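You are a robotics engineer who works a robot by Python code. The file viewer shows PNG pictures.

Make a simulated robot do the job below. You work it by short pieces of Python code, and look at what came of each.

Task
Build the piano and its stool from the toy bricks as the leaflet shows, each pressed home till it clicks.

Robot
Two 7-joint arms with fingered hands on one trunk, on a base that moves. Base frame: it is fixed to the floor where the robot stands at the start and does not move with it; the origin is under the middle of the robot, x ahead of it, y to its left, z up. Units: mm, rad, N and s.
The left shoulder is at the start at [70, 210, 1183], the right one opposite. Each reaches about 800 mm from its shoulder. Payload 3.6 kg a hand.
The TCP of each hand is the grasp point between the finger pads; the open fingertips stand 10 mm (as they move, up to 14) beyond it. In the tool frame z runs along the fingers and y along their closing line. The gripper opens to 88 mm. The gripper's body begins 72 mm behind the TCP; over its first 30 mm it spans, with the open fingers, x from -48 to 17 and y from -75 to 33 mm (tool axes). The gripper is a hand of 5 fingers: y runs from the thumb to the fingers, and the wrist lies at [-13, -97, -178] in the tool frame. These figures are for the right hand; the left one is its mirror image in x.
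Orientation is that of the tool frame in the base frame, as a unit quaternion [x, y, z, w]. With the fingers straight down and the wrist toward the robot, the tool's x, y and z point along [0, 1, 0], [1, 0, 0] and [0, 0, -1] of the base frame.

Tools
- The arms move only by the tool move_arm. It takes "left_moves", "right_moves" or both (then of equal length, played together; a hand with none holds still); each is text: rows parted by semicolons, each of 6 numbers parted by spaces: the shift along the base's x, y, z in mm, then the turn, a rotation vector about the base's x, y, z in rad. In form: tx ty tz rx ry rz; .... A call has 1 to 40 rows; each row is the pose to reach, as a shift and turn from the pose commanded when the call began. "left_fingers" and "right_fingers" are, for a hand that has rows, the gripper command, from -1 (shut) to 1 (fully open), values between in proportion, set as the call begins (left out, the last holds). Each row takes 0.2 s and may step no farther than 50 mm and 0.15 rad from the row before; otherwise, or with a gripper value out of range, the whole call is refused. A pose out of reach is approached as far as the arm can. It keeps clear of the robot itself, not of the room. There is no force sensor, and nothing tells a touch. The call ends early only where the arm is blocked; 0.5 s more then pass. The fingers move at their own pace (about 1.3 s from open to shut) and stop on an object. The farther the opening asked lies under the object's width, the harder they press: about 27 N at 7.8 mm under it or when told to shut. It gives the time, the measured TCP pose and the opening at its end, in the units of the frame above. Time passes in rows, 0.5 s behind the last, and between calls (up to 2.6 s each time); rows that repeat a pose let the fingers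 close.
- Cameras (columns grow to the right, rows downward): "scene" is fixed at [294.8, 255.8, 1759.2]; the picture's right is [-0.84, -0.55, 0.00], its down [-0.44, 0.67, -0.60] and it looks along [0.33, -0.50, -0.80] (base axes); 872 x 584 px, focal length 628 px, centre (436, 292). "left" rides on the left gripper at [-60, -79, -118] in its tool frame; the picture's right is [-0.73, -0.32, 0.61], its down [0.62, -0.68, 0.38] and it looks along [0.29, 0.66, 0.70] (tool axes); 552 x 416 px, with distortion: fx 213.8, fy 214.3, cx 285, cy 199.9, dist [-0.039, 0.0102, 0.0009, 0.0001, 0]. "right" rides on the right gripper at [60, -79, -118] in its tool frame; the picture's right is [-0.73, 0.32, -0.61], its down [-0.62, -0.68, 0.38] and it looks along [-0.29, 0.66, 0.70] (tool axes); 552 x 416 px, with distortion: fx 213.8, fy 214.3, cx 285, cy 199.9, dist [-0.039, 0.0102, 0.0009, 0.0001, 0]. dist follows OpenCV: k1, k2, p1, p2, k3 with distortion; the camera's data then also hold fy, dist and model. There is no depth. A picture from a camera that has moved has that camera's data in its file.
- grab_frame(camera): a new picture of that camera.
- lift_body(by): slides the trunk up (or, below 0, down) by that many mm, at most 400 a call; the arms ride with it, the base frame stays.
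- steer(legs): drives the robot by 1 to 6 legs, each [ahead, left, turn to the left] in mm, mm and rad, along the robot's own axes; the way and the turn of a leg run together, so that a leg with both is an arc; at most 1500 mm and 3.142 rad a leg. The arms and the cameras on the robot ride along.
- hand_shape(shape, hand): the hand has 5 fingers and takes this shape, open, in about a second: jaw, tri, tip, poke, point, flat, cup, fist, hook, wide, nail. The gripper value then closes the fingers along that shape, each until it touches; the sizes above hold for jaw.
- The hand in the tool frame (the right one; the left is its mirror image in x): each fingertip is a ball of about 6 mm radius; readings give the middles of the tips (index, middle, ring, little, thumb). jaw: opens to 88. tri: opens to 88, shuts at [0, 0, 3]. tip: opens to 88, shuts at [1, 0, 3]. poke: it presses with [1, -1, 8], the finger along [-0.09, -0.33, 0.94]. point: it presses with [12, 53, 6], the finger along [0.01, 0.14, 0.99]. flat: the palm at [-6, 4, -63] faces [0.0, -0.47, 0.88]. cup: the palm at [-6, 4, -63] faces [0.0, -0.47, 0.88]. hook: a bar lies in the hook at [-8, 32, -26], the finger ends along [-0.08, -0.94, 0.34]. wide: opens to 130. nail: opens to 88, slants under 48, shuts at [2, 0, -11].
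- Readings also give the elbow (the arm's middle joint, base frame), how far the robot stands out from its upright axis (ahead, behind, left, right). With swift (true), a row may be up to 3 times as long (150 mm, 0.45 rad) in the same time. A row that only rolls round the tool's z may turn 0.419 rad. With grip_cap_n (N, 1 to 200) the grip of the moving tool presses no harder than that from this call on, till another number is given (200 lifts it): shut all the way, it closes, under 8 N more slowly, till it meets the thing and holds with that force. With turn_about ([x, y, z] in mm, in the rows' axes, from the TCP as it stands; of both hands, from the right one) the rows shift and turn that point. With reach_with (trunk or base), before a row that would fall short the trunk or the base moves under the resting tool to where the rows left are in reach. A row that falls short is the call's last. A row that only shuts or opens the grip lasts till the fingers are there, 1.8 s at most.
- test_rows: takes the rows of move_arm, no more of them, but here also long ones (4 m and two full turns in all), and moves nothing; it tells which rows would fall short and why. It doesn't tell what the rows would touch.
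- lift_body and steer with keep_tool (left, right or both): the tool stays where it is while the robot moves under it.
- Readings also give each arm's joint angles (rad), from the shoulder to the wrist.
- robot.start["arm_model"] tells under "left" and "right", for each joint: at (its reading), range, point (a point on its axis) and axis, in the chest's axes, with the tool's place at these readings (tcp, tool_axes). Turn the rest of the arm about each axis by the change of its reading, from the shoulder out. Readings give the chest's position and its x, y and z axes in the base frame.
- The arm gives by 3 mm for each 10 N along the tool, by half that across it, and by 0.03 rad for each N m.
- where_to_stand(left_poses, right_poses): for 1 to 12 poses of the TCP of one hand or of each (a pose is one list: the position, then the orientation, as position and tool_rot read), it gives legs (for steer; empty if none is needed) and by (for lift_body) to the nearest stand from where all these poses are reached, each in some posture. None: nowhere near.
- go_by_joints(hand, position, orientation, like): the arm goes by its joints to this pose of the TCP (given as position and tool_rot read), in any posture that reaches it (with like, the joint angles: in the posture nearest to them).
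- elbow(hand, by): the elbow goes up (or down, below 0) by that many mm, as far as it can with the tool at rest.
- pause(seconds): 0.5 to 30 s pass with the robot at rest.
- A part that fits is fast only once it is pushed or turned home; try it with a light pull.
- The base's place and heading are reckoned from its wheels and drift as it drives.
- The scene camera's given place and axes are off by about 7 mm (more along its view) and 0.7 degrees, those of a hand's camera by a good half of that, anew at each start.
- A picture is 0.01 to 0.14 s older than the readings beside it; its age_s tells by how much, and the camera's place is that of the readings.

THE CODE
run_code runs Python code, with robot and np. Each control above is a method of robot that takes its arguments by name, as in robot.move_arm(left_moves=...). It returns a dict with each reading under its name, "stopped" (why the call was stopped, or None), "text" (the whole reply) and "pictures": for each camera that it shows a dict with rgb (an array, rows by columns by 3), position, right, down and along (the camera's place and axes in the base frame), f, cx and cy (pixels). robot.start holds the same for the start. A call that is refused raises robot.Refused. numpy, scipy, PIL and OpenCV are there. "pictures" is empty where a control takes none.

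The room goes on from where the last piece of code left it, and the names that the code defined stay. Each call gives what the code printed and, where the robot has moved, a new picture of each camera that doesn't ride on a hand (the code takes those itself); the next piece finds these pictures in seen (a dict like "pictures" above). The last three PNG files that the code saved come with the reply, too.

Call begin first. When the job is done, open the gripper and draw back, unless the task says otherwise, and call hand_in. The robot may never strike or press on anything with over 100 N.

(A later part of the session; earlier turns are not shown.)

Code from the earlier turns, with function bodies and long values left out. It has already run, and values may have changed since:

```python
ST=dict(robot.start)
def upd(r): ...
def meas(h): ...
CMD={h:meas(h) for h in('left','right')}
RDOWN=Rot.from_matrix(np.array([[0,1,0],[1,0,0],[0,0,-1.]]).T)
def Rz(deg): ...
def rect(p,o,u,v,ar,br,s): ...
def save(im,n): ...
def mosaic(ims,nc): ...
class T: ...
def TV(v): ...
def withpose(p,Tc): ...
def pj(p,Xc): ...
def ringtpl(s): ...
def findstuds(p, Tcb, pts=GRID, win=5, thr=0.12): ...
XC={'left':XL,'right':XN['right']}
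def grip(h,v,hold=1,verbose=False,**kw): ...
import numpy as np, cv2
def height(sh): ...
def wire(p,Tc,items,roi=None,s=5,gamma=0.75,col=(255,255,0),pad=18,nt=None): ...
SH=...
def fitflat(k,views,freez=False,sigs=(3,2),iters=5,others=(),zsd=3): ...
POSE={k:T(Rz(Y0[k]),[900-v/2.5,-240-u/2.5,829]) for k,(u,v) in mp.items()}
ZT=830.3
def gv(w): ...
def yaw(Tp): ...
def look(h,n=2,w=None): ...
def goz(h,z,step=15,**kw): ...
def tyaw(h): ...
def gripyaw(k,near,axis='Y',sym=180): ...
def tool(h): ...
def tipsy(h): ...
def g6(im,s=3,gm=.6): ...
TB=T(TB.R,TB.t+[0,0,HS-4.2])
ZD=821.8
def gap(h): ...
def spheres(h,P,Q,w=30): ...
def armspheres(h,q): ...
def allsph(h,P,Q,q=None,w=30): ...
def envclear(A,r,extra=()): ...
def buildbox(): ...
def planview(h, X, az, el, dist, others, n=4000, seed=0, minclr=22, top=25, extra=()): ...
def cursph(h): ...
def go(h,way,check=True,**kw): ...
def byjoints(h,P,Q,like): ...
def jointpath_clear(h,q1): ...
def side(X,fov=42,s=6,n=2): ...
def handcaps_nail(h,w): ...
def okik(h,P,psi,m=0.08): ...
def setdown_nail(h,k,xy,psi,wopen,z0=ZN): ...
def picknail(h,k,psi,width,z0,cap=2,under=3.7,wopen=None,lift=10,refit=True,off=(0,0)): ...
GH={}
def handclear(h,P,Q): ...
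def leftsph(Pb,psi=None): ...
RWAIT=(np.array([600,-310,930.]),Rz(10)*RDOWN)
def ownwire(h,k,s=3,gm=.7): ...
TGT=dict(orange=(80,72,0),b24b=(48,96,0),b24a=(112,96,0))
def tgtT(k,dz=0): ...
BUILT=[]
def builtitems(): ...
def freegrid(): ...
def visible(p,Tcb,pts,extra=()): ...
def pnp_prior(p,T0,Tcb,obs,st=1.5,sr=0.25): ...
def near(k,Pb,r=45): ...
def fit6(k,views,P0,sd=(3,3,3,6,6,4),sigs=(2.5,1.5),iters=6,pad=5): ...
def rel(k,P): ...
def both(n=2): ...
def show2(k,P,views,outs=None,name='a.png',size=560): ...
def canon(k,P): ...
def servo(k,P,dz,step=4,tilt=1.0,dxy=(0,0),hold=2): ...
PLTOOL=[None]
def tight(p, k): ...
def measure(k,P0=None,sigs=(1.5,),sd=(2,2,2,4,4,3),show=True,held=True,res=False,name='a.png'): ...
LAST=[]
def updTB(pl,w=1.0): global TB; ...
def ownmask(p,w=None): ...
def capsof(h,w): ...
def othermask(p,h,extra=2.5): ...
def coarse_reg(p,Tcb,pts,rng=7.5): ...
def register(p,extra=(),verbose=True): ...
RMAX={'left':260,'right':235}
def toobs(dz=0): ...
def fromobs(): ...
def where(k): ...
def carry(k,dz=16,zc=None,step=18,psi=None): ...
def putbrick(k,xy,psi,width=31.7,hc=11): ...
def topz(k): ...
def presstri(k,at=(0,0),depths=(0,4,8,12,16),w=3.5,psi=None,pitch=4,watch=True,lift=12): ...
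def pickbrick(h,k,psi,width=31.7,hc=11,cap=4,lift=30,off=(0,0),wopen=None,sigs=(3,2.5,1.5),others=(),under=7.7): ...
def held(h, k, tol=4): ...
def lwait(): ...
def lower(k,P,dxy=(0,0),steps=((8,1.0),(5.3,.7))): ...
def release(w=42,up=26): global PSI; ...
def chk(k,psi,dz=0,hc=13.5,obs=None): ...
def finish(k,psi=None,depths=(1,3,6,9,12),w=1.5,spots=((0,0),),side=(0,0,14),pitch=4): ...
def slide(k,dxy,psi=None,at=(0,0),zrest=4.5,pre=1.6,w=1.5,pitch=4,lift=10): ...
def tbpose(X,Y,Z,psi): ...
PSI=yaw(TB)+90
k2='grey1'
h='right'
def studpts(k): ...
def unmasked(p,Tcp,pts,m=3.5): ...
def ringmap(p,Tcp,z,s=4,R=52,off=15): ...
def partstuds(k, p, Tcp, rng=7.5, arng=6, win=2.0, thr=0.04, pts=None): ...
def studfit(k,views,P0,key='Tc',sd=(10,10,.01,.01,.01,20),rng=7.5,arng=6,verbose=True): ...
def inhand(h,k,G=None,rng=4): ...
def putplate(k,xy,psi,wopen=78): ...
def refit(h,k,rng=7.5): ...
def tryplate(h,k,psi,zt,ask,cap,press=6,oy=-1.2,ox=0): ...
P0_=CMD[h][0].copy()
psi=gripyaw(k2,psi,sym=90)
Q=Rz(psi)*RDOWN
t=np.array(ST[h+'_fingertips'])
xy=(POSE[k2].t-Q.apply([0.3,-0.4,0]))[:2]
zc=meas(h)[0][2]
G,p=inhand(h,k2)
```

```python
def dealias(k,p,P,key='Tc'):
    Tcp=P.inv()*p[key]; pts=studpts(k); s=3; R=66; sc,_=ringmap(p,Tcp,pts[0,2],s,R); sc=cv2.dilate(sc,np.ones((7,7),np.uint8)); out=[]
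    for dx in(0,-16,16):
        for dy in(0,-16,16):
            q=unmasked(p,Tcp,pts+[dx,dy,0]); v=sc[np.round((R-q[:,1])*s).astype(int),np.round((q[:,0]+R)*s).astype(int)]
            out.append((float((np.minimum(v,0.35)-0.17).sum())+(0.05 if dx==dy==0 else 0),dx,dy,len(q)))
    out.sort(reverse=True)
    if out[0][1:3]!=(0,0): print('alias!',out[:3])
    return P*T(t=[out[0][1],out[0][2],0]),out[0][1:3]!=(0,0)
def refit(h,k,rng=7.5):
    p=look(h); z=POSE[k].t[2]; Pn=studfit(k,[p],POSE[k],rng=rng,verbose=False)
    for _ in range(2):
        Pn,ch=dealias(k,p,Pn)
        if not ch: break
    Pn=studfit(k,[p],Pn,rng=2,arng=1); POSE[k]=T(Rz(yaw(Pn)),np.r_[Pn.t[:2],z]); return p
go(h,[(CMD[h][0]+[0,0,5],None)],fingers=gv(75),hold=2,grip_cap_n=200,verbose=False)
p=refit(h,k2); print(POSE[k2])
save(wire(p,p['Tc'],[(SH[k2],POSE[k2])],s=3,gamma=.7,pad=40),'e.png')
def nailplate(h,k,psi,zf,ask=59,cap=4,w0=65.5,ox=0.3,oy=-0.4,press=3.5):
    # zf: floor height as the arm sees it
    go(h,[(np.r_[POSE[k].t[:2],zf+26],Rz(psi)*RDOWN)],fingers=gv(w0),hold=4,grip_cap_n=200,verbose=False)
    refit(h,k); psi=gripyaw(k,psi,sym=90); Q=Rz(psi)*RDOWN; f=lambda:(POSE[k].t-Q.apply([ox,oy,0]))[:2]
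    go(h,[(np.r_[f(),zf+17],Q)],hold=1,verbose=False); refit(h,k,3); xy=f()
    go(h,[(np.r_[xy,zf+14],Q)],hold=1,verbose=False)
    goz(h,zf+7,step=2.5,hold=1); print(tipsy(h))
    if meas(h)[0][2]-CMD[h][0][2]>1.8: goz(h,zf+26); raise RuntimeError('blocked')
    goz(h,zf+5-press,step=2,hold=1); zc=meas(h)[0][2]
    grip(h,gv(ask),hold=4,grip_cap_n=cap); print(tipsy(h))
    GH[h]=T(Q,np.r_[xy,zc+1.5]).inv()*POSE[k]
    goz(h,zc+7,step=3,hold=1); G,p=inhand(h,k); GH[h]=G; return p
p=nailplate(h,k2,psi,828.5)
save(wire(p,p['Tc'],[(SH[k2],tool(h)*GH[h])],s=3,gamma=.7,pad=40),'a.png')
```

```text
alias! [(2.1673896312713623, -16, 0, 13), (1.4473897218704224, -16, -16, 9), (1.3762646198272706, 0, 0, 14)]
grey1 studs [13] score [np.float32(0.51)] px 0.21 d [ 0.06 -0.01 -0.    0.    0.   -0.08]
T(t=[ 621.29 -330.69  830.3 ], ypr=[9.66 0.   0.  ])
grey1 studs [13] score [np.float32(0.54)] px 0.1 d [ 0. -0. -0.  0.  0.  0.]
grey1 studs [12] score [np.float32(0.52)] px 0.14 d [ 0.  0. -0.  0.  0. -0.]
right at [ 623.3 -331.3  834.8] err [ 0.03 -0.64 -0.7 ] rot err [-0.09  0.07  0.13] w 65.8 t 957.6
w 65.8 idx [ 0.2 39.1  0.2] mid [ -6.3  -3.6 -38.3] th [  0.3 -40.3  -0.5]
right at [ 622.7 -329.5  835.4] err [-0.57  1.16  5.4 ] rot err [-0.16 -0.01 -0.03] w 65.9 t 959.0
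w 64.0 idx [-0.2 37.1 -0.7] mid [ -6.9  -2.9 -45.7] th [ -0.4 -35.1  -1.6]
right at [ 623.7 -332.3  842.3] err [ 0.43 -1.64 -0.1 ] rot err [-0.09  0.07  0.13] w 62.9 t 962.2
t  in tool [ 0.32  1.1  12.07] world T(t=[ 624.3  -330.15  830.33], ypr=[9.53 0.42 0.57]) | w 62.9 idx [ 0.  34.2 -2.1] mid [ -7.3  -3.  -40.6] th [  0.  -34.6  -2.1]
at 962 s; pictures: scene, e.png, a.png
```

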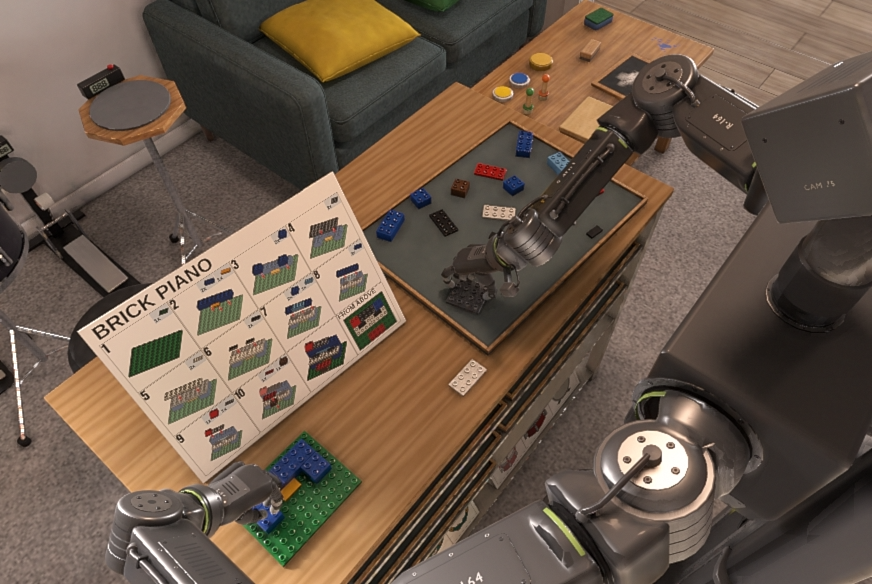

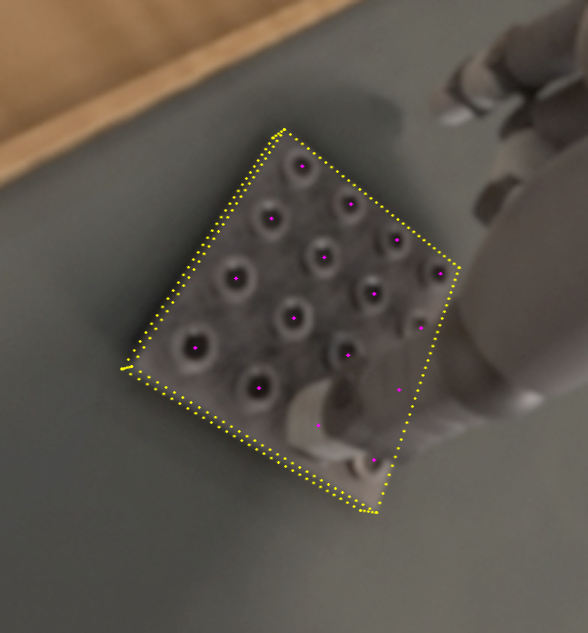

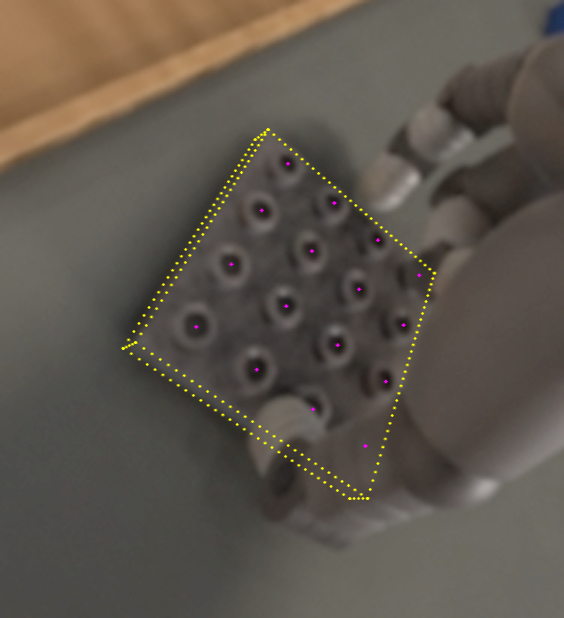

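```python
goz(h,870,step=10,fingers=gv(76),verbose=False); upd(robot.hand_shape(shape='tri',hand=h))
go(h,[((POSE['t1'].t[0]-5,POSE['t1'].t[1]-18,868),Rz(8)*RDOWN)],step=30,hold=2,fingers=gv(76),verbose=False)
p=look(h); fitflat('t1',[p],sigs=(3,2,1.2))
ims=[wire(p,p['Tc'],[(SH['t1'],POSE['t1'])],s=4,gamma=.7,pad=40)]
save(mosaic(ims,1),'a.png')
save(g6(rect(withpose(p,p['Tc']),np.array([640,-470,ZT+6]),np.array([0,-1.,0]),np.array([1.,0,0]),(-190,190),(-150,150),2.5),.7),'e.png')
```

```text
t1 T(t=[ 648.86 -479.03  830.3 ], ypr=[4.18 0.   0.  ]) d [ 0.79  0.33 -1.58] sd [0.41 0.31 1.4 ] rms [1.6]
at 966 s; pictures: scene, a.png, e.png
```

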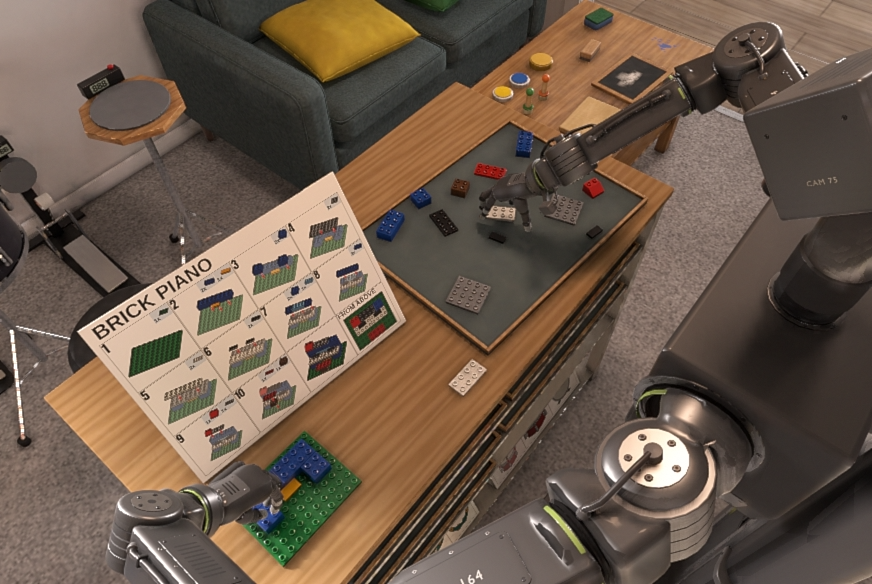

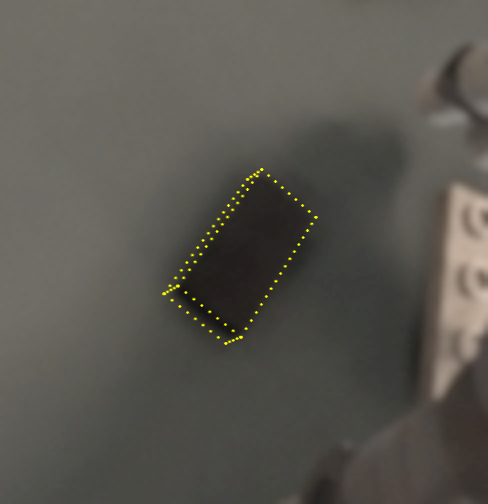

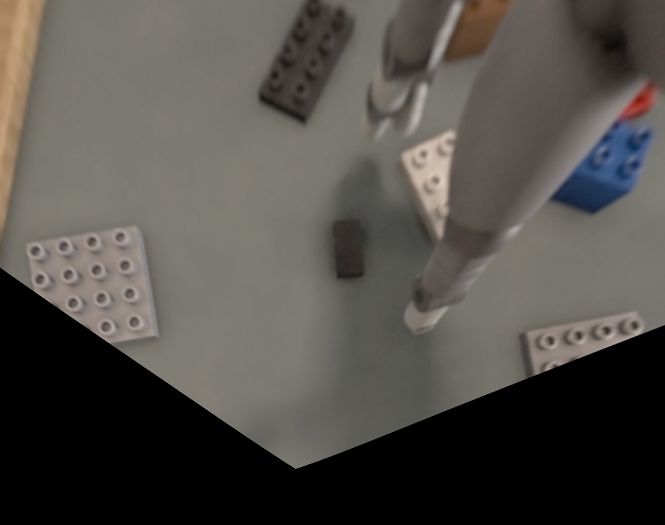

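```python
def lightgrip(h,k,psi,zt,ask=61.5,press=7):
    go(h,[(np.r_[CMD[h][0][:2],max(CMD[h][0][2],zt+28)],None),(np.r_[POSE[k].t[:2],zt+28],Rz(psi)*RDOWN),(np.r_[POSE[k].t[:2],zt+17],None)],fingers=gv(76),hold=2,step=25,grip_cap_n=4,verbose=False)
    refit(h,k); psi=gripyaw(k,psi,sym=90); Q=Rz(psi)*RDOWN; xy=(POSE[k].t-Q.apply([0,-0.6,0]))[:2]
    go(h,[(np.r_[xy,zt+10],Q)],fingers=gv(70),hold=2,verbose=False)
    goz(h,zt,step=4,hold=1,verbose=False)
    if meas(h)[0][2]-zt>2.2: goz(h,zt+26); raise RuntimeError('blocked')
    grip(h,gv(ask),hold=4); goz(h,zt-press,step=2.5,verbose=False); print(tipsy(h))
    GH[h]=T(Q,np.r_[xy,zt+0.8]).inv()*POSE[k]
lightgrip(h,k2,9.6,837.3)
tg=POSE['t1'].t[:2]+[0,1.5]-CMD[h][1].apply(GH[h].t)[:2]; P0_=CMD[h][0].copy()
goz(h,843,step=3,verbose=False)
go(h,[(np.r_[0.6*P0_[:2]+0.4*tg,845],None),(np.r_[0.45*P0_[:2]+0.55*tg,849],None),(np.r_[tg,849],None),(np.r_[tg,843.5],None)],step=7,hold=1,verbose=False)
G,p=inhand(h,k2)
save(wire(p,p['Tc'],[(SH[k2],tool(h)*G)],s=3,gamma=.7,pad=60),'a.png')
```

```text
grey1 studs [14] score [np.float32(0.52)] px 0.11 d [-0.  0.  0.  0.  0.  0.]
w 65.7 idx [ 7.2 36.9  4.3] mid [-7.7 37.2  2.1] th [  0.2 -36.8   1.9]
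t  in tool [ 2.3  -2.41 12.65] world T(t=[ 646.69 -475.57  830.85], ypr=[ 9.57 -1.52 -1.75]) | w 65.0 idx [ 7.2 36.9  4.3] mid [-7.7 37.2  2.1] th [  0.2 -36.8   1.9]
at 980 s; pictures: scene, a.png
```

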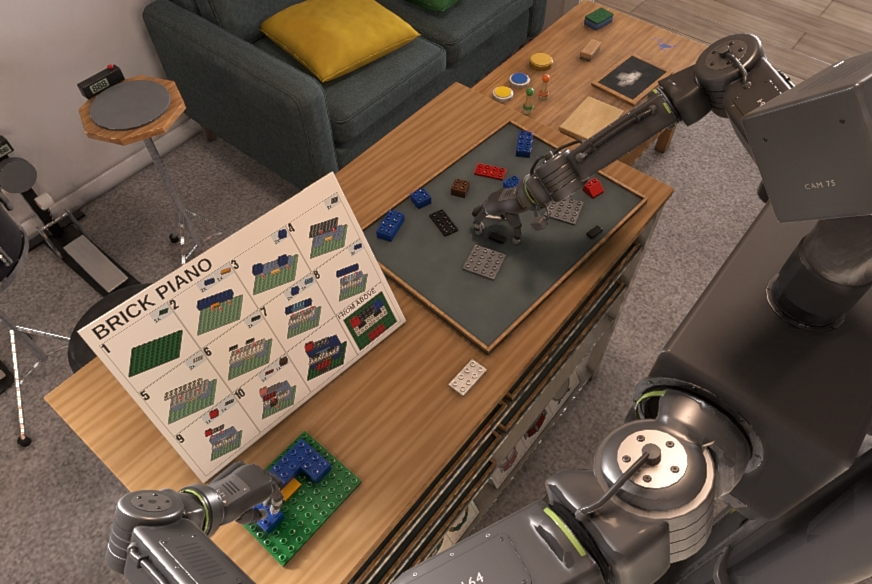

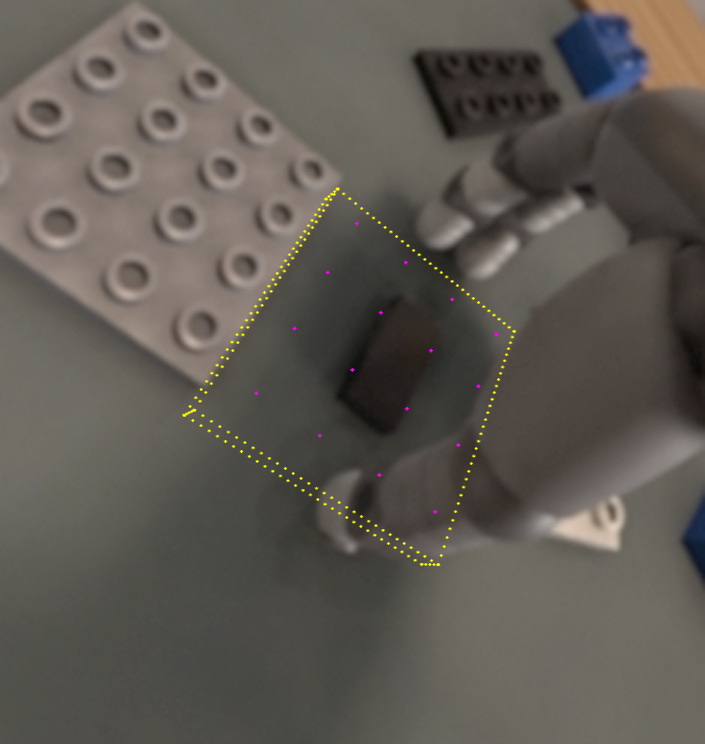

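```python
goz(h,858,step=8,fingers=gv(76),verbose=False)
POSE[k2]=T(Rz(10),[638,-412,ZT])
go(h,[((640,-430,866),None)],hold=1,verbose=False); p=refit(h,k2); print(POSE[k2])
def hop(h,k,tg,zt,zup,zdown):
    tg=np.array(tg)-CMD[h][1].apply(GH[h].t)[:2]; P0_=CMD[h][0].copy()
    go(h,[(np.r_[P0_[:2],zt+4],None),(np.r_[0.85*P0_[:2]+0.15*tg,zup],None),(np.r_[tg,zup],None),(np.r_[tg,zdown],None)],step=11,hold=1,verbose=False)
save(wire(p,p['Tc'],[(SH[k2],POSE[k2])],s=3,gamma=.7,pad=60),'e.png')
lightgrip(h,k2,10,837.3,ask=60.5)
hop(h,k2,POSE['t1'].t[:2]+[0,1.5],837.3,848,843.5)
G,p=inhand(h,k2)
save(wire(p,p['Tc'],[(SH[k2],tool(h)*G)],s=3,gamma=.7,pad=60),'a.png')
```

```text
grey1 studs [16] score [np.float32(0.5)] px 0.21 d [-0.  0. -0.  0.  0.  0.]
T(t=[ 640.16 -411.71  830.3 ], ypr=[9.02 0.   0.  ])
grey1 studs [14] score [np.float32(0.49)] px 0.21 d [ 0. -0. -0.  0.  0. -0.]
w 58.9 idx [ 7.  36.1  2.9] mid [-8.2 36.4  2. ] th [ -0.2 -38.2   1.6]
t  in tool [0.26 0.75 7.28] world T(t=[ 650.15 -477.06  836.22], ypr=[9.51 0.17 0.52]) | w 59.1 idx [ 7.  37.6  2.9] mid [-8.  37.3  3. ] th [ -0.2 -38.2   1.6]
at 990 s; pictures: scene, e.png, a.png
```

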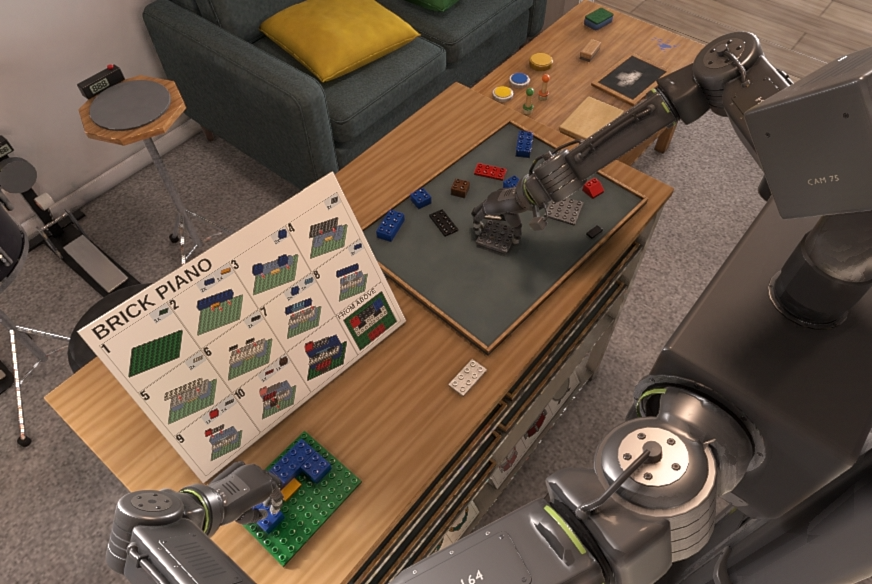

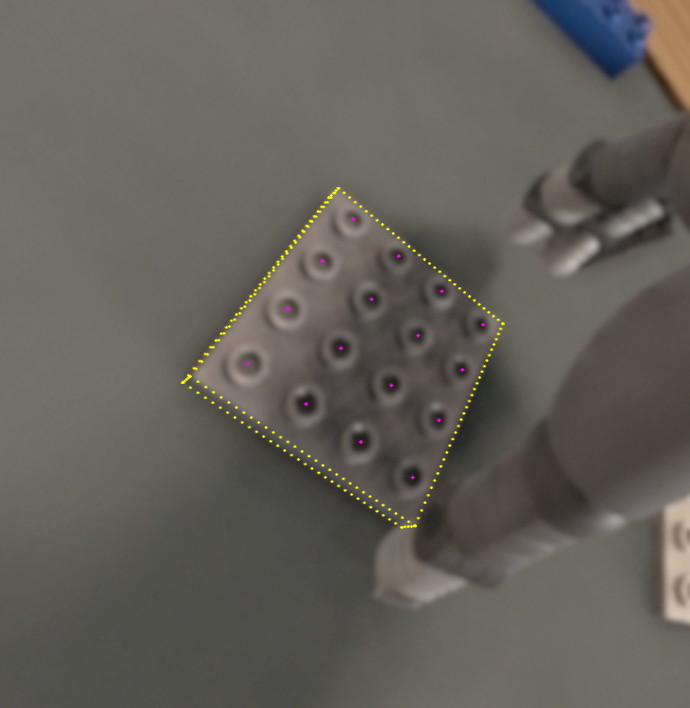

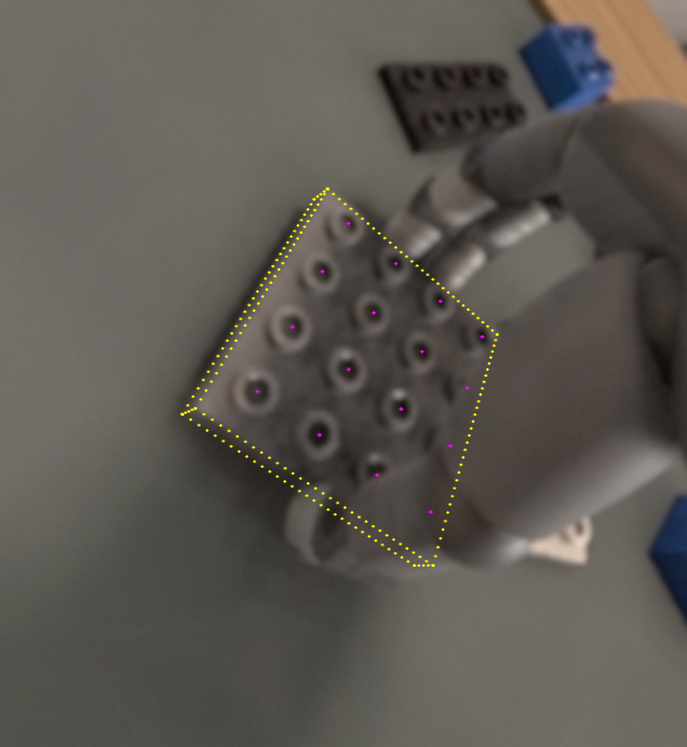

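```python
def deepgrip(h,k,zin=4.0,ask=58.5,cap=4,lift=8):
    Q=CMD[h][1]; xy=(POSE[k].t-Q.apply([0,-0.3,0]))[:2]
    go(h,[(np.r_[xy,CMD[h][0][2]],Q),(np.r_[xy,POSE[k].t[2]+zin],Q)],step=4,hold=1,verbose=False,grip_cap_n=cap)
    if meas(h)[0][2]-CMD[h][0][2]>2.2: goz(h,CMD[h][0][2]+25); raise RuntimeError('blocked')
    GH[h]=tool(h).inv()*POSE[k]
    grip(h,gv(ask),hold=4,grip_cap_n=cap); goz(h,CMD[h][0][2]+lift,step=3,hold=1,verbose=False); G,p=inhand(h,k); GH[h]=G; return p
grip(h,gv(70),hold=3); G,p=inhand(h,k2,G); POSE[k2]=tool(h)*G
p=deepgrip(h,k2,lift=5)
P0_=CMD[h][0].copy()
for i in range(4):
    go(h,[(P0_+[0,12,0],None),(P0_+[-10,0,3],None),(P0_,None)],step=15,hold=3,verbose=False); G,p=inhand(h,k2); GH[h]=G
save(wire(p,p['Tc'],[(SH[k2],tool(h)*G)],s=3,gamma=.7,pad=60),'a.png')
```

```text
t  in tool [0.36 0.71 6.94] world T(t=[ 650.1  -476.97  836.56], ypr=[9.17 0.06 0.61]) | w 69.0 idx [ 7.7 41.6  2.9] mid [-7.3 41.1  2.9] th [  0.4 -43.    2.2]
t  in tool [0.33 1.66 3.83] world T(t=[ 651.98 -476.33  841.73], ypr=[9.6  0.38 2.37]) | w 58.5 idx [ 7.3 37.6  2.6] mid [-7.3 38.3  3.4] th [ -0.1 -36.1   2. ]
t  in tool [0.31 1.67 3.87] world T(t=[ 652.   -476.36  841.68], ypr=[9.59 0.43 2.36]) | w 58.5 idx [ 7.3 37.6  2.6] mid [-7.3 38.3  3.4] th [ -0.1 -36.1   2. ]
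t  in tool [0.31 1.66 3.87] world T(t=[ 651.99 -476.36  841.69], ypr=[9.59 0.42 2.33]) | w 58.5 idx [ 7.3 37.6  2.6] mid [-7.3 38.3  3.4] th [ -0.1 -36.1   2. ]
t  in tool [0.29 1.66 3.84] world T(t=[ 651.99 -476.37  841.71], ypr=[9.57 0.41 2.28]) | w 58.5 idx [ 7.3 37.6  2.6] mid [-7.3 38.3  3.4] th [ -0.1 -36.1   2. ]
t  in tool [0.31 1.66 3.86] world T(t=[ 651.98 -476.36  841.69], ypr=[9.58 0.43 2.34]) | w 58.5 idx [ 7.3 37.6  2.6] mid [-7.3 38.3  3.4] th [ -0.1 -36.1   2. ]
at 1001 s; pictures: scene, a.png
```

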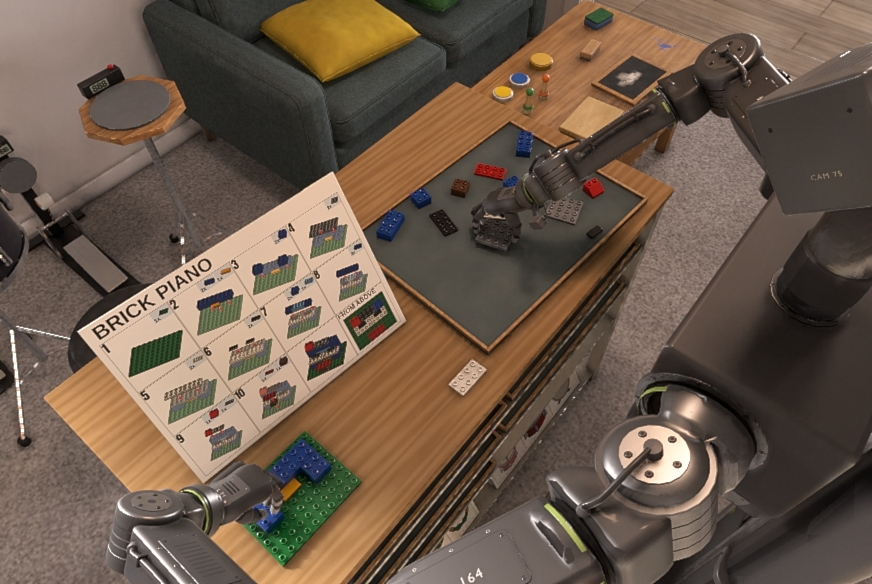

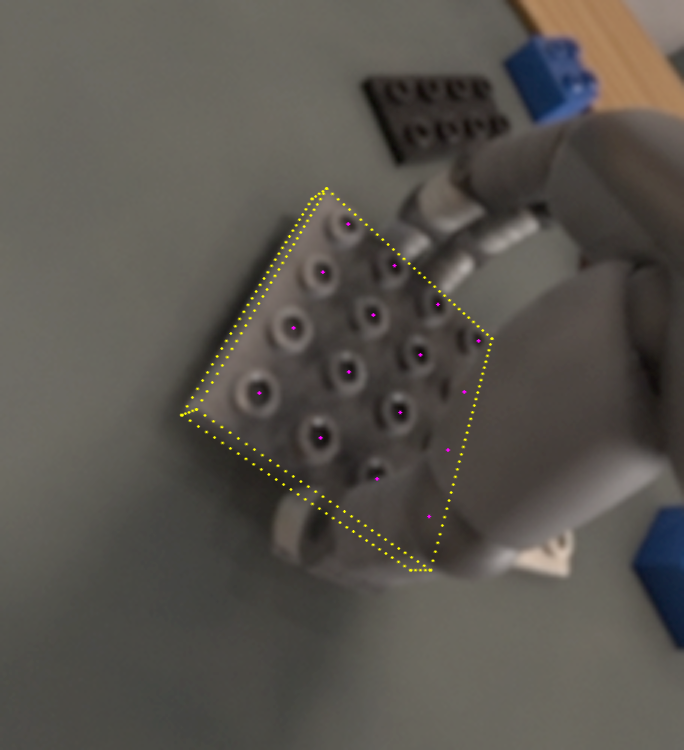

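```python
print(POSE['white1'])
def ferryplate(k,ped='white1',skew=9):
    h='right'; psi=PSI+skew; Q=Rz(psi)*RDOWN; xy=POSE[ped].t[:2]-Q.apply(GH[h].t)[:2]; zb=ZD+height(SH[ped])+(0 if SH[ped][3]=='tile' else 4.6)
    go(h,[(np.r_[CMD[h][0][:2],860],None)],step=8,verbose=False)
    go(h,[((600,-330,860),Rz(0.5*(tyaw(h)+psi))*RDOWN),(np.r_[xy,860],Q),(np.r_[xy,zb+10],None)],step=14,astep=0.06,hold=1,verbose=False)
    G,p=inhand(h,k); GH[h]=G
    goz(h,zb+G.t[2]-0.5,step=2.5,hold=1); grip(h,gv(74),hold=3); G,p=inhand(h,k); POSE[k]=tool(h)*G
    goz(h,865,step=8,hold=1,verbose=False)
    go('right',[(np.r_[CMD['right'][0][:2],900],None),RWAIT],step=30,verbose=False); return wire(p,p['Tc'],[(SH[k],POSE[k])],s=3,gamma=.7,pad=60)
save(ferryplate(k2),'a.png')
```

```text
T(t=[ 537.46 -189.43  821.8 ], ypr=[-96.01   0.     0.  ])
t  in tool [0.27 1.62 3.86] world T(t=[ 537.43 -189.47  838.94], ypr=[2.72 0.6  1.83]) | w 58.5 idx [ 7.3 37.6  2.6] mid [-7.3 38.3  3.4] th [ -0.1 -36.1   2. ]
right at [ 536.3 -188.6  836.5] err [0.48 1.2  0.34] rot err [0. 0. 0.] w 58.5 t 1008.8
t  in tool [0.03 1.78 3.75] world T(t=[ 537.6  -189.7   832.41], ypr=[2.79 0.24 0.21]) | w 71.2 idx [ 8.1 42.9  2.8] mid [-7.6 42.9  3.6] th [ -0.2 -43.6   2.2]
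at 1014 s; pictures: scene, a.png
```

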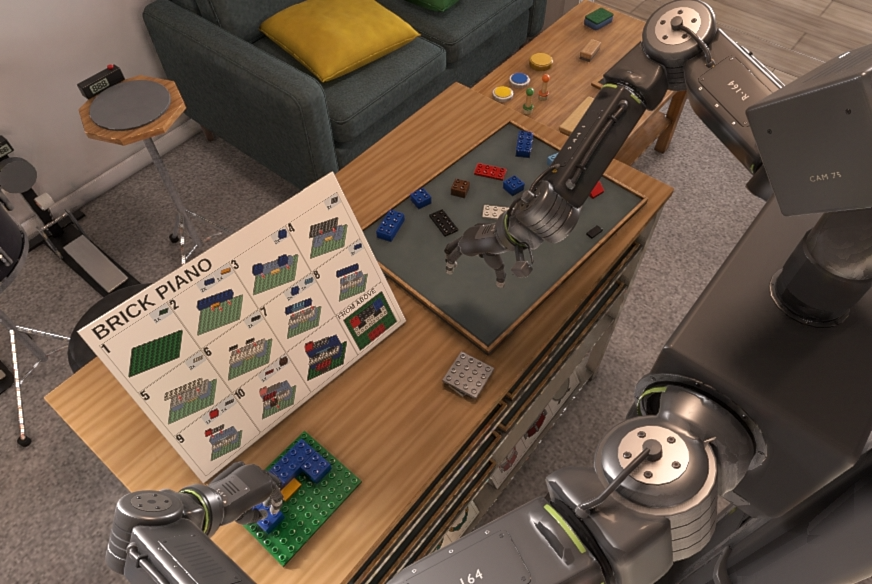

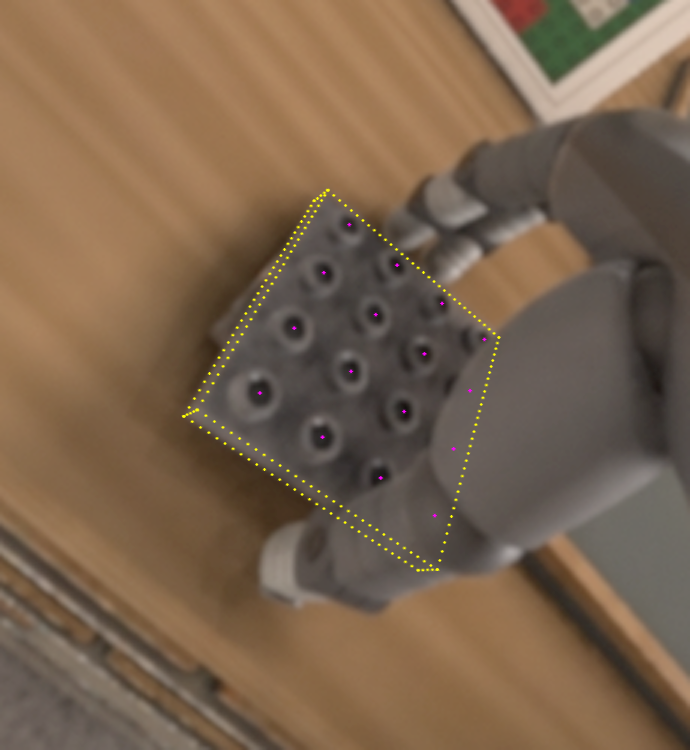

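```python
def lpickplate(k,zin=5.0):
    h='left'; psi=gripyaw(k,PSI,sym=90); z=POSE[k].t[2]
    if ST['left_shape']!='tri': upd(robot.hand_shape(shape='tri',hand=h))
    go(h,[(np.r_[CMD[h][0][:2],max(900,CMD[h][0][2])],None),((600,-60,895),Rz(psi)*RDOWN),(np.r_[POSE[k].t[:2],885],None),(np.r_[POSE[k].t[:2],z+26],None)],step=30,fingers=gv(78),hold=2,grip_cap_n=4,verbose=False)
    refit(h,k); G,p=inhand(h,k,tool(h).inv()*POSE[k]); Pn=tool(h)*G; POSE[k]=T(Rz(yaw(Pn)),np.r_[Pn.t[:2],np.clip(Pn.t[2],z-1,z+2)]); psi=gripyaw(k,psi,sym=90)
    go(h,[(np.r_[POSE[k].t[:2],z+18],Rz(psi)*RDOWN)],fingers=gv(72),hold=2,verbose=False)
    return deepgrip(h,k,zin=zin,lift=10)
def measureS(k,P0=None,held=True,show=True,use6=False,rng=4,name='a.png',sd=(3,3,3,5,5,4)):
    pl,pr=both(); Pg=P0 or TB.inv()*tool('left')*GH['left']
    for p in(pl,pr): register(p,[(SH[k],Pg)],verbose=False)
    PLTOOL[0]=pl['Tcb']*XC['left'].inv()
    if P0 is None: P0=PLTOOL[0]*GH['left']
    P1=studfit(k,[pl],P0,key='Tcb',sd=sd,rng=rng,arng=4,verbose=False); P=studfit(k,[pl,pr],P1,key='Tcb',sd=sd,rng=1.5,arng=0)
    print(k,'left only',rel(k,P1),'both',rel(k,P),'studs',len(pl['obs']),len(pr['obs']),'cmd-true',(TB.inv()*tool('left')).t-PLTOOL[0].t)
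    if use6: P6,s,rms,_=fit6(k,[pl,pr],P1,sd=(1,1,1,1.5,1.5,1),sigs=(1.5,)); print('   render fit',rel(k,P6),s,rms)
    if held: GH['left']=PLTOOL[0].inv()*P
    if show: show2(k,P,[pl,pr],None,name)
    LAST[:]=[pl,pr]; return P
k='grey1'
p=lpickplate(k)
save(wire(p,p['Tc'],[(SH[k],tool('left')*GH['left'])],s=3,gamma=.7,pad=60),'e.png')
go('left',[(np.r_[CMD['left'][0][:2],880],None)],step=8,verbose=False)
carry(k,dz=14,psi=PSI,step=14); toobs(22)
P=measureS(k,use6=True)
```

```text
grey1 studs [12] score [np.float32(0.4)] px 0.11 d [ 0. -0. -0. -0.  0. -0.]
t  in tool [ 0.94 -1.5  26.67] world T(t=[ 536.05 -188.83  831.74], ypr=[ 2.85 -0.21 -0.11]) | w 79.4 idx [-8.8 45.7  3.9] mid [ 6.8 45.   2.7] th [  0.  -45.8   3.1]
t  in tool [-0.    1.72  5.43] world T(t=[ 538.07 -188.73  841.31], ypr=[ 3.88 -0.02 -0.38]) | w 61.6 idx [-6.4 37.5  2.8] mid [ 6.8 36.7  3.2] th [ -0.1 -35.4   3. ]
grey1 studs [8, 7] score [np.float32(0.54), np.float32(0.17)] px 0.35 d [-0.43  1.31 -1.08 -0.13  0.54  0.05]
grey1 left only [ 1.   -1.27 15.91 -0.81 -0.6   0.09] both [ 0.59  0.03 14.81 -0.94 -0.06  0.13] studs 26 3 cmd-true [-0.54  0.43 -0.82]
   render fit [ 0.58 -0.52 15.07  0.   -0.87 -0.12] [0.08 0.08 0.08 0.16 0.17 0.13] [12.4, 14.9]
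at 1041 s; pictures: scene, e.png, a.png
```

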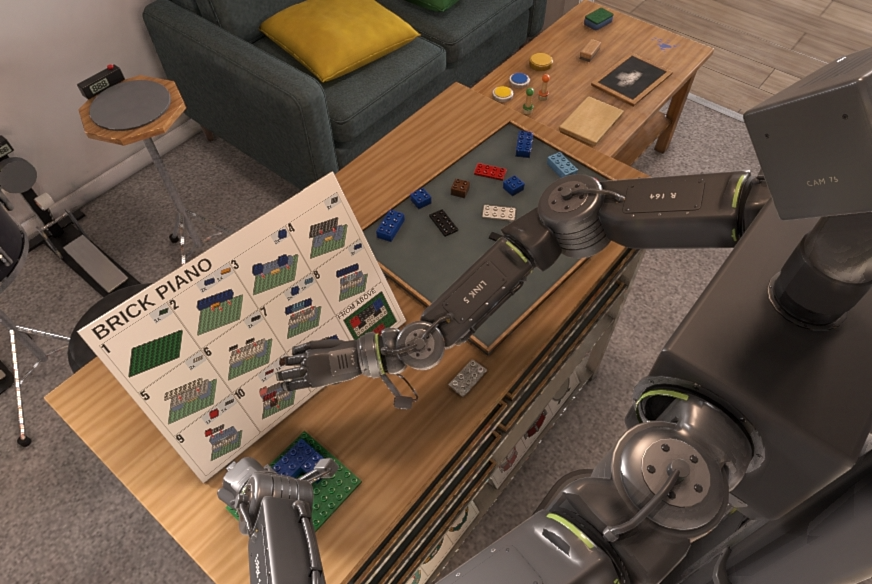

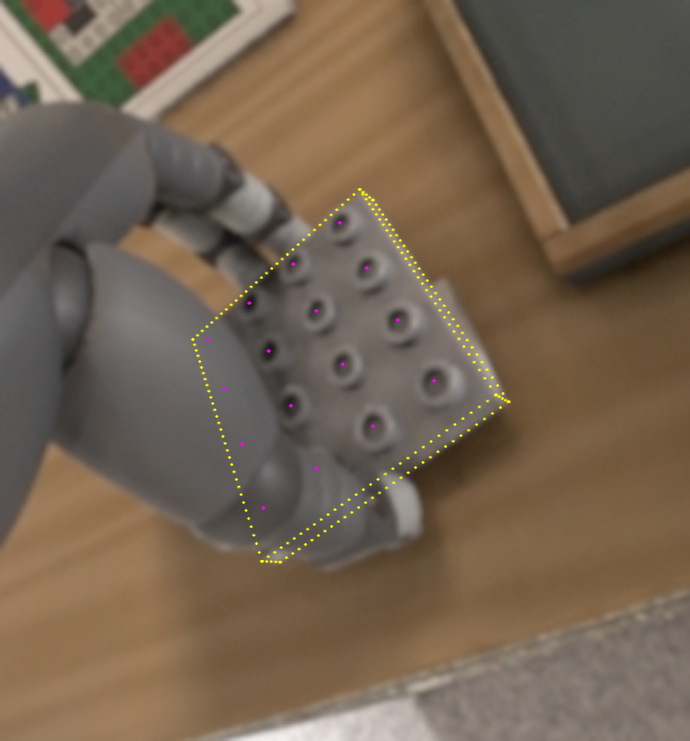

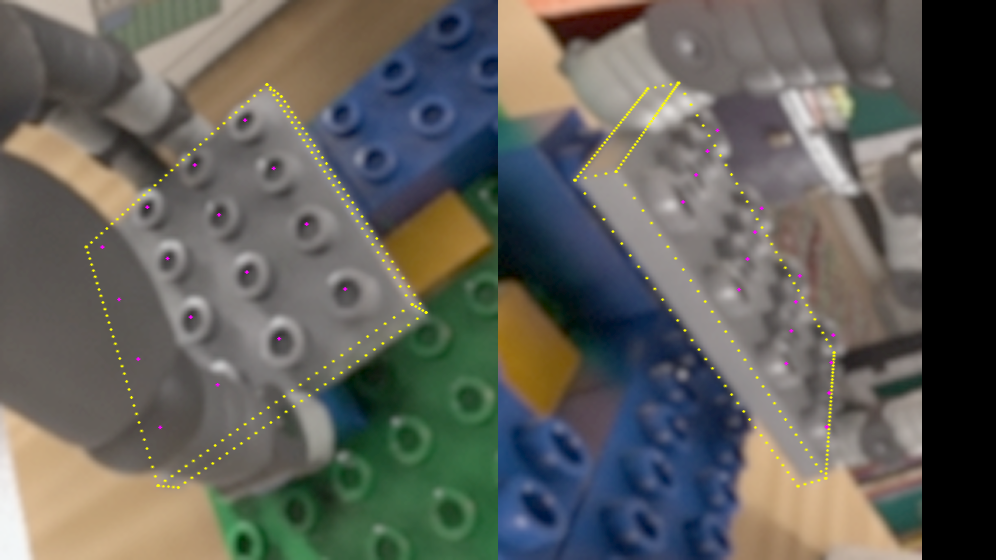

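```python
def builtstuds():
    out=[]
    for b in BUILT:
        if SH[b][3]=='tile': continue
        pts=studpts(b)
        if SH[b][3]=='slope': pts=pts[pts[:,1]>0]
        pts=tgtT(b)(pts); top=TGT[b][2]+height(SH[b])
        for o in BUILT:
            if abs(TGT[o][2]-top)<0.1: pts=pts[~((np.abs(pts[:,0]-TGT[o][0])<8*SH[o][0])&(np.abs(pts[:,1]-TGT[o][1])<8*SH[o][1]))]
        out+=list(pts)
    return np.array(out).reshape(-1,3)
def findtop(p,Tcb,pts,win=2,thr=0.1):
    s=4; q=withpose(p,Tcb); x0,x1,y0,y1=-4,164,-12,128; out=[]
    for z in np.unique(np.round(pts[:,2],1)):
        im=rect(q,np.array([0,0,z]),np.array([1.,0,0]),np.array([0,1.,0]),(x0,x1),(y0,y1),s).astype(np.float32)
        sc=cv2.filter2D(np.log(im.max(2)+15),-1,ringtpl(s))
        for X in pts[np.abs(pts[:,2]-z)<0.2]:
            d=Tcb.t-X
            if d[2]/np.linalg.norm(d)<0.33: continue
            u=int(round((X[0]-x0)*s)); v=int(round((y1-X[1])*s)); w=int(win*s)
            sub=sc[v-w:v+w+1,u-w:u+w+1]; j,i=np.unravel_index(sub.argmax(),sub.shape)
            if min(i,j)==0 or max(i,j)==2*w or sub[j,i]<thr: continue
            di=0.5*(sub[j,i-1]-sub[j,i+1])/(sub[j,i-1]-2*sub[j,i]+sub[j,i+1]); dj=0.5*(sub[j-1,i]-sub[j+1,i])/(sub[j-1,i]-2*sub[j,i]+sub[j+1,i])
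            Y=np.array([x0+(u-w+i+di)/s,y1-(v-w+j+dj)/s,z]); out.append((X,pj(p,Tcb.inv()(Y)),sub[j,i]))
    return out
register_old=register
def register(p,extra=(),verbose=True):
    T0=TB.inv()*p['Tc']
    def pts_(Tcb,g):
        if len(g)==0: return g
        pts=visible(p,Tcb,g,extra); return pts[np.linalg.norm(pts-Tcb.t,axis=1)<RMAX[p['name']]]
    g=pts_(T0,freegrid()); Tcb=T0
    if len(g)>=8:
        Tcb=coarse_reg(p,T0,g)
        if np.linalg.norm((T0*Tcb.inv())((80,64,0))-[80,64,0])>2.5: T0=Tcb
    for w in(2.8,1.5):
        g=pts_(Tcb,freegrid()); b=pts_(Tcb,builtstuds())
        obs=(findstuds(p,Tcb,g,w,thr=0.1) if len(g) else [])+(findtop(p,Tcb,b,w) if len(b) else [])
        if len(obs)<2: e=9; break
        Tcb,e=pnp_prior(p,T0,Tcb,obs)
    p['Tcb']=Tcb; p['obs']=obs; D=TB.inv()*p['Tc']*Tcb.inv()
    if verbose: print(' reg',p['name'],len(obs),'studs',round(e,2),'px; plate centre seen off by',D((80,64,0))-[80,64,0],'rot',D.vec()[3:])
    return Tcb
def showreg(p,s=2):
    im=g6(cv2.resize(p['rgb'],None,fx=s,fy=s,interpolation=cv2.INTER_CUBIC),.7).copy()
    for X,uv,sc in p['obs']:
        a=pj(p,p['Tcb'].inv()(X)); c=lambda z:tuple(int(round(v)) for v in (z+0.5)*s-0.5)
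        cv2.circle(im,c(uv),2,(255,255,0),-1); cv2.line(im,c(uv),c(uv+(a-uv)*10),(255,0,255),1)
    return im
pl,pr=LAST
for p in(pl,pr): register(p,[(SH[k],P)])
save(showreg(pl),'a.png'); save(showreg(pr),'e.png')
P1=studfit(k,[pl],P,key='Tcb',sd=(3,3,3,5,5,4),rng=2,arng=1); print(rel(k,P1))
P6,s,rms,_=fit6(k,[pl,pr],P1,sd=(1,1,1,1.5,1.5,1),sigs=(1.5,)); print('   render fit',rel(k,P6),s,rms)
```

```text
reg left 39 studs 0.12 px; plate centre seen off by [-0.74  0.42 -1.13] rot [-0.01  0.41  0.  ]
 reg right 17 studs 0.36 px; plate centre seen off by [ 1.32 -1.02  1.31] rot [ 0.07 -0.16 -0.07]
grey1 studs [8] score [np.float32(0.54)] px 0.13 d [ 0.34 -1.31  1.17  0.13 -0.72 -0.08]
[ 0.93 -1.26 16.   -0.82 -0.77  0.07]
   render fit [ 0.26 -0.23 14.57  0.01 -0.85 -0.07] [0.08 0.08 0.08 0.15 0.16 0.13] [12.3, 15.0]
at 1041 s; pictures: a.png, e.png
```

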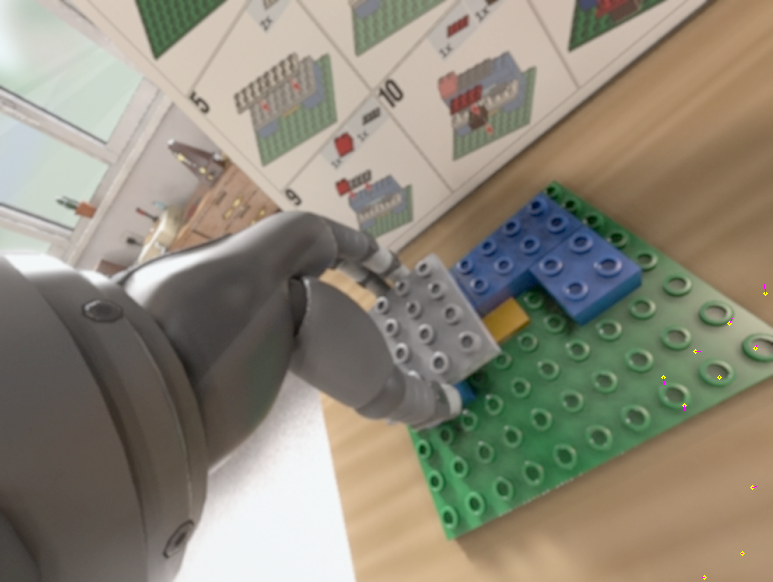

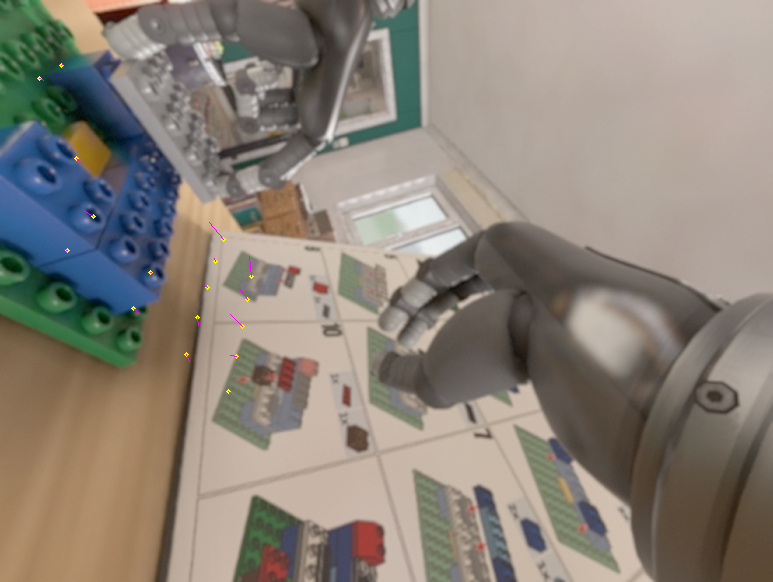

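```python
def measureS(k,P0=None,held=True,show=True,rng=4,name='a.png',sd=(3,3,3,5,5,4),sd6=(1,1,1,1.5,1.5,1)):
    pl,pr=both(); Pg=P0 or TB.inv()*tool('left')*GH['left']
    for p in(pl,pr): register(p,[(SH[k],Pg)],verbose=False)
    PLTOOL[0]=pl['Tcb']*XC['left'].inv()
    if P0 is None: P0=PLTOOL[0]*GH['left']
    P1=studfit(k,[pl],P0,key='Tcb',sd=sd,rng=rng,arng=4,verbose=False)
    for p in(pl,pr): tight(p,k)
    P,s,rms,_=fit6(k,[pl,pr],P1,sd=sd6,sigs=(1.5,))
    P2=studfit(k,[pl],P,key='Tcb',sd=(2,2,.05,.1,.1,2),rng=1.5,arng=1,verbose=False)
    print(k,'studs',rel(k,P1),'render',rel(k,P),'studs at that z',rel(k,P2)[[0,1,5]],'n',len(pl['obs']),len(pr['obs']),'cmd-true',(TB.inv()*tool('left')).t-PLTOOL[0].t)
    P=P*TV((P.inv()*P2).vec()*0.5)
    if held: GH['left']=PLTOOL[0].inv()*P
    if show: show2(k,P,[pl,pr],None,name)
    LAST[:]=[pl,pr]; return P
P=measureS(k,show=False)
for dz,t in((9,.7),(6,.5)):
    servo(k,P,dz,tilt=t); P=measureS(k,show=False)
show2(k,P,LAST)
```

```text
grey1 studs [ 0.93 -1.25 15.99 -0.82 -0.78  0.08] render [ 0.26 -0.23 14.57 -0.   -0.84 -0.05] studs at that z [ 0.44 -0.13 -0.13] n 39 17 cmd-true [-0.46  0.42 -0.9 ]
grey1 studs [ 0.36 -1.14 10.17 -0.75 -0.23  0.01] render [-0.2  -0.13  8.69 -0.02 -0.65 -0.3 ] studs at that z [-0.05 -0.04 -0.25] n 39 15 cmd-true [-0.21  0.52 -0.68]
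grey1 studs [ 0.44 -1.16  7.62 -0.83  0.5   0.45] render [-0.17 -0.17  6.11 -0.12  0.14  0.3 ] studs at that z [-0.02 -0.06  0.23] n 39 16 cmd-true [-0.19  0.61 -0.77]
at 1042 s; pictures: scene, a.png
```

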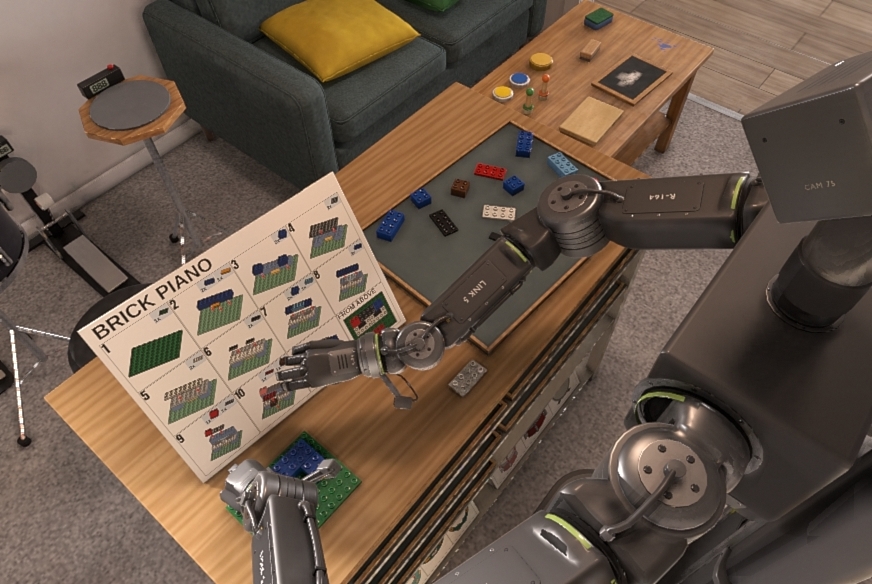

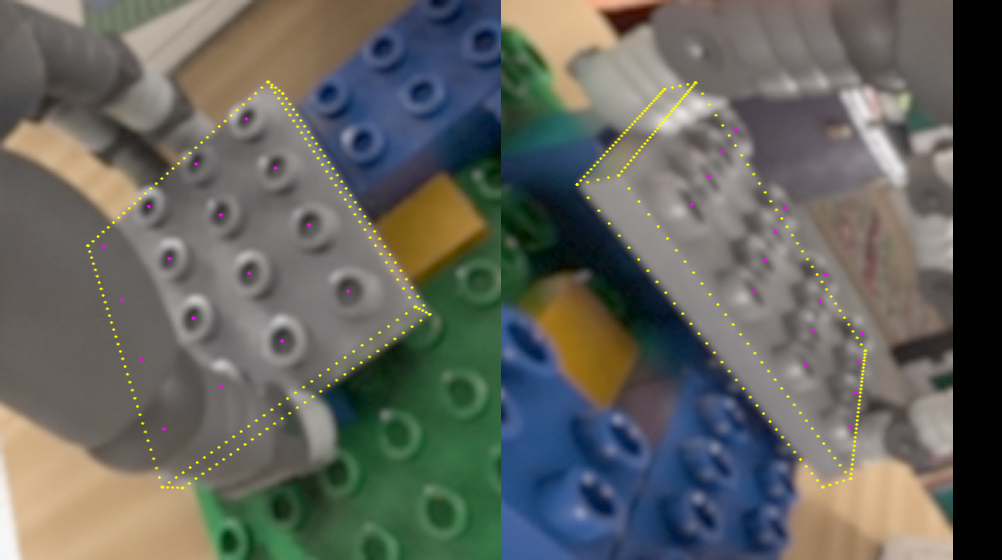

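```python
servo(k,P,2.6,tilt=0.3,step=1.5); P=measureS(k)
```

```text
grey1 studs [ 0.34 -1.05  4.76 -0.73  0.3   0.33] render [-0.12 -0.17  3.46 -0.12 -0.04  0.05] studs at that z [-0.09 -0.12  0.21] n 40 16 cmd-true [-0.09  0.76 -1.26]
at 1043 s; pictures: scene, a.png
```

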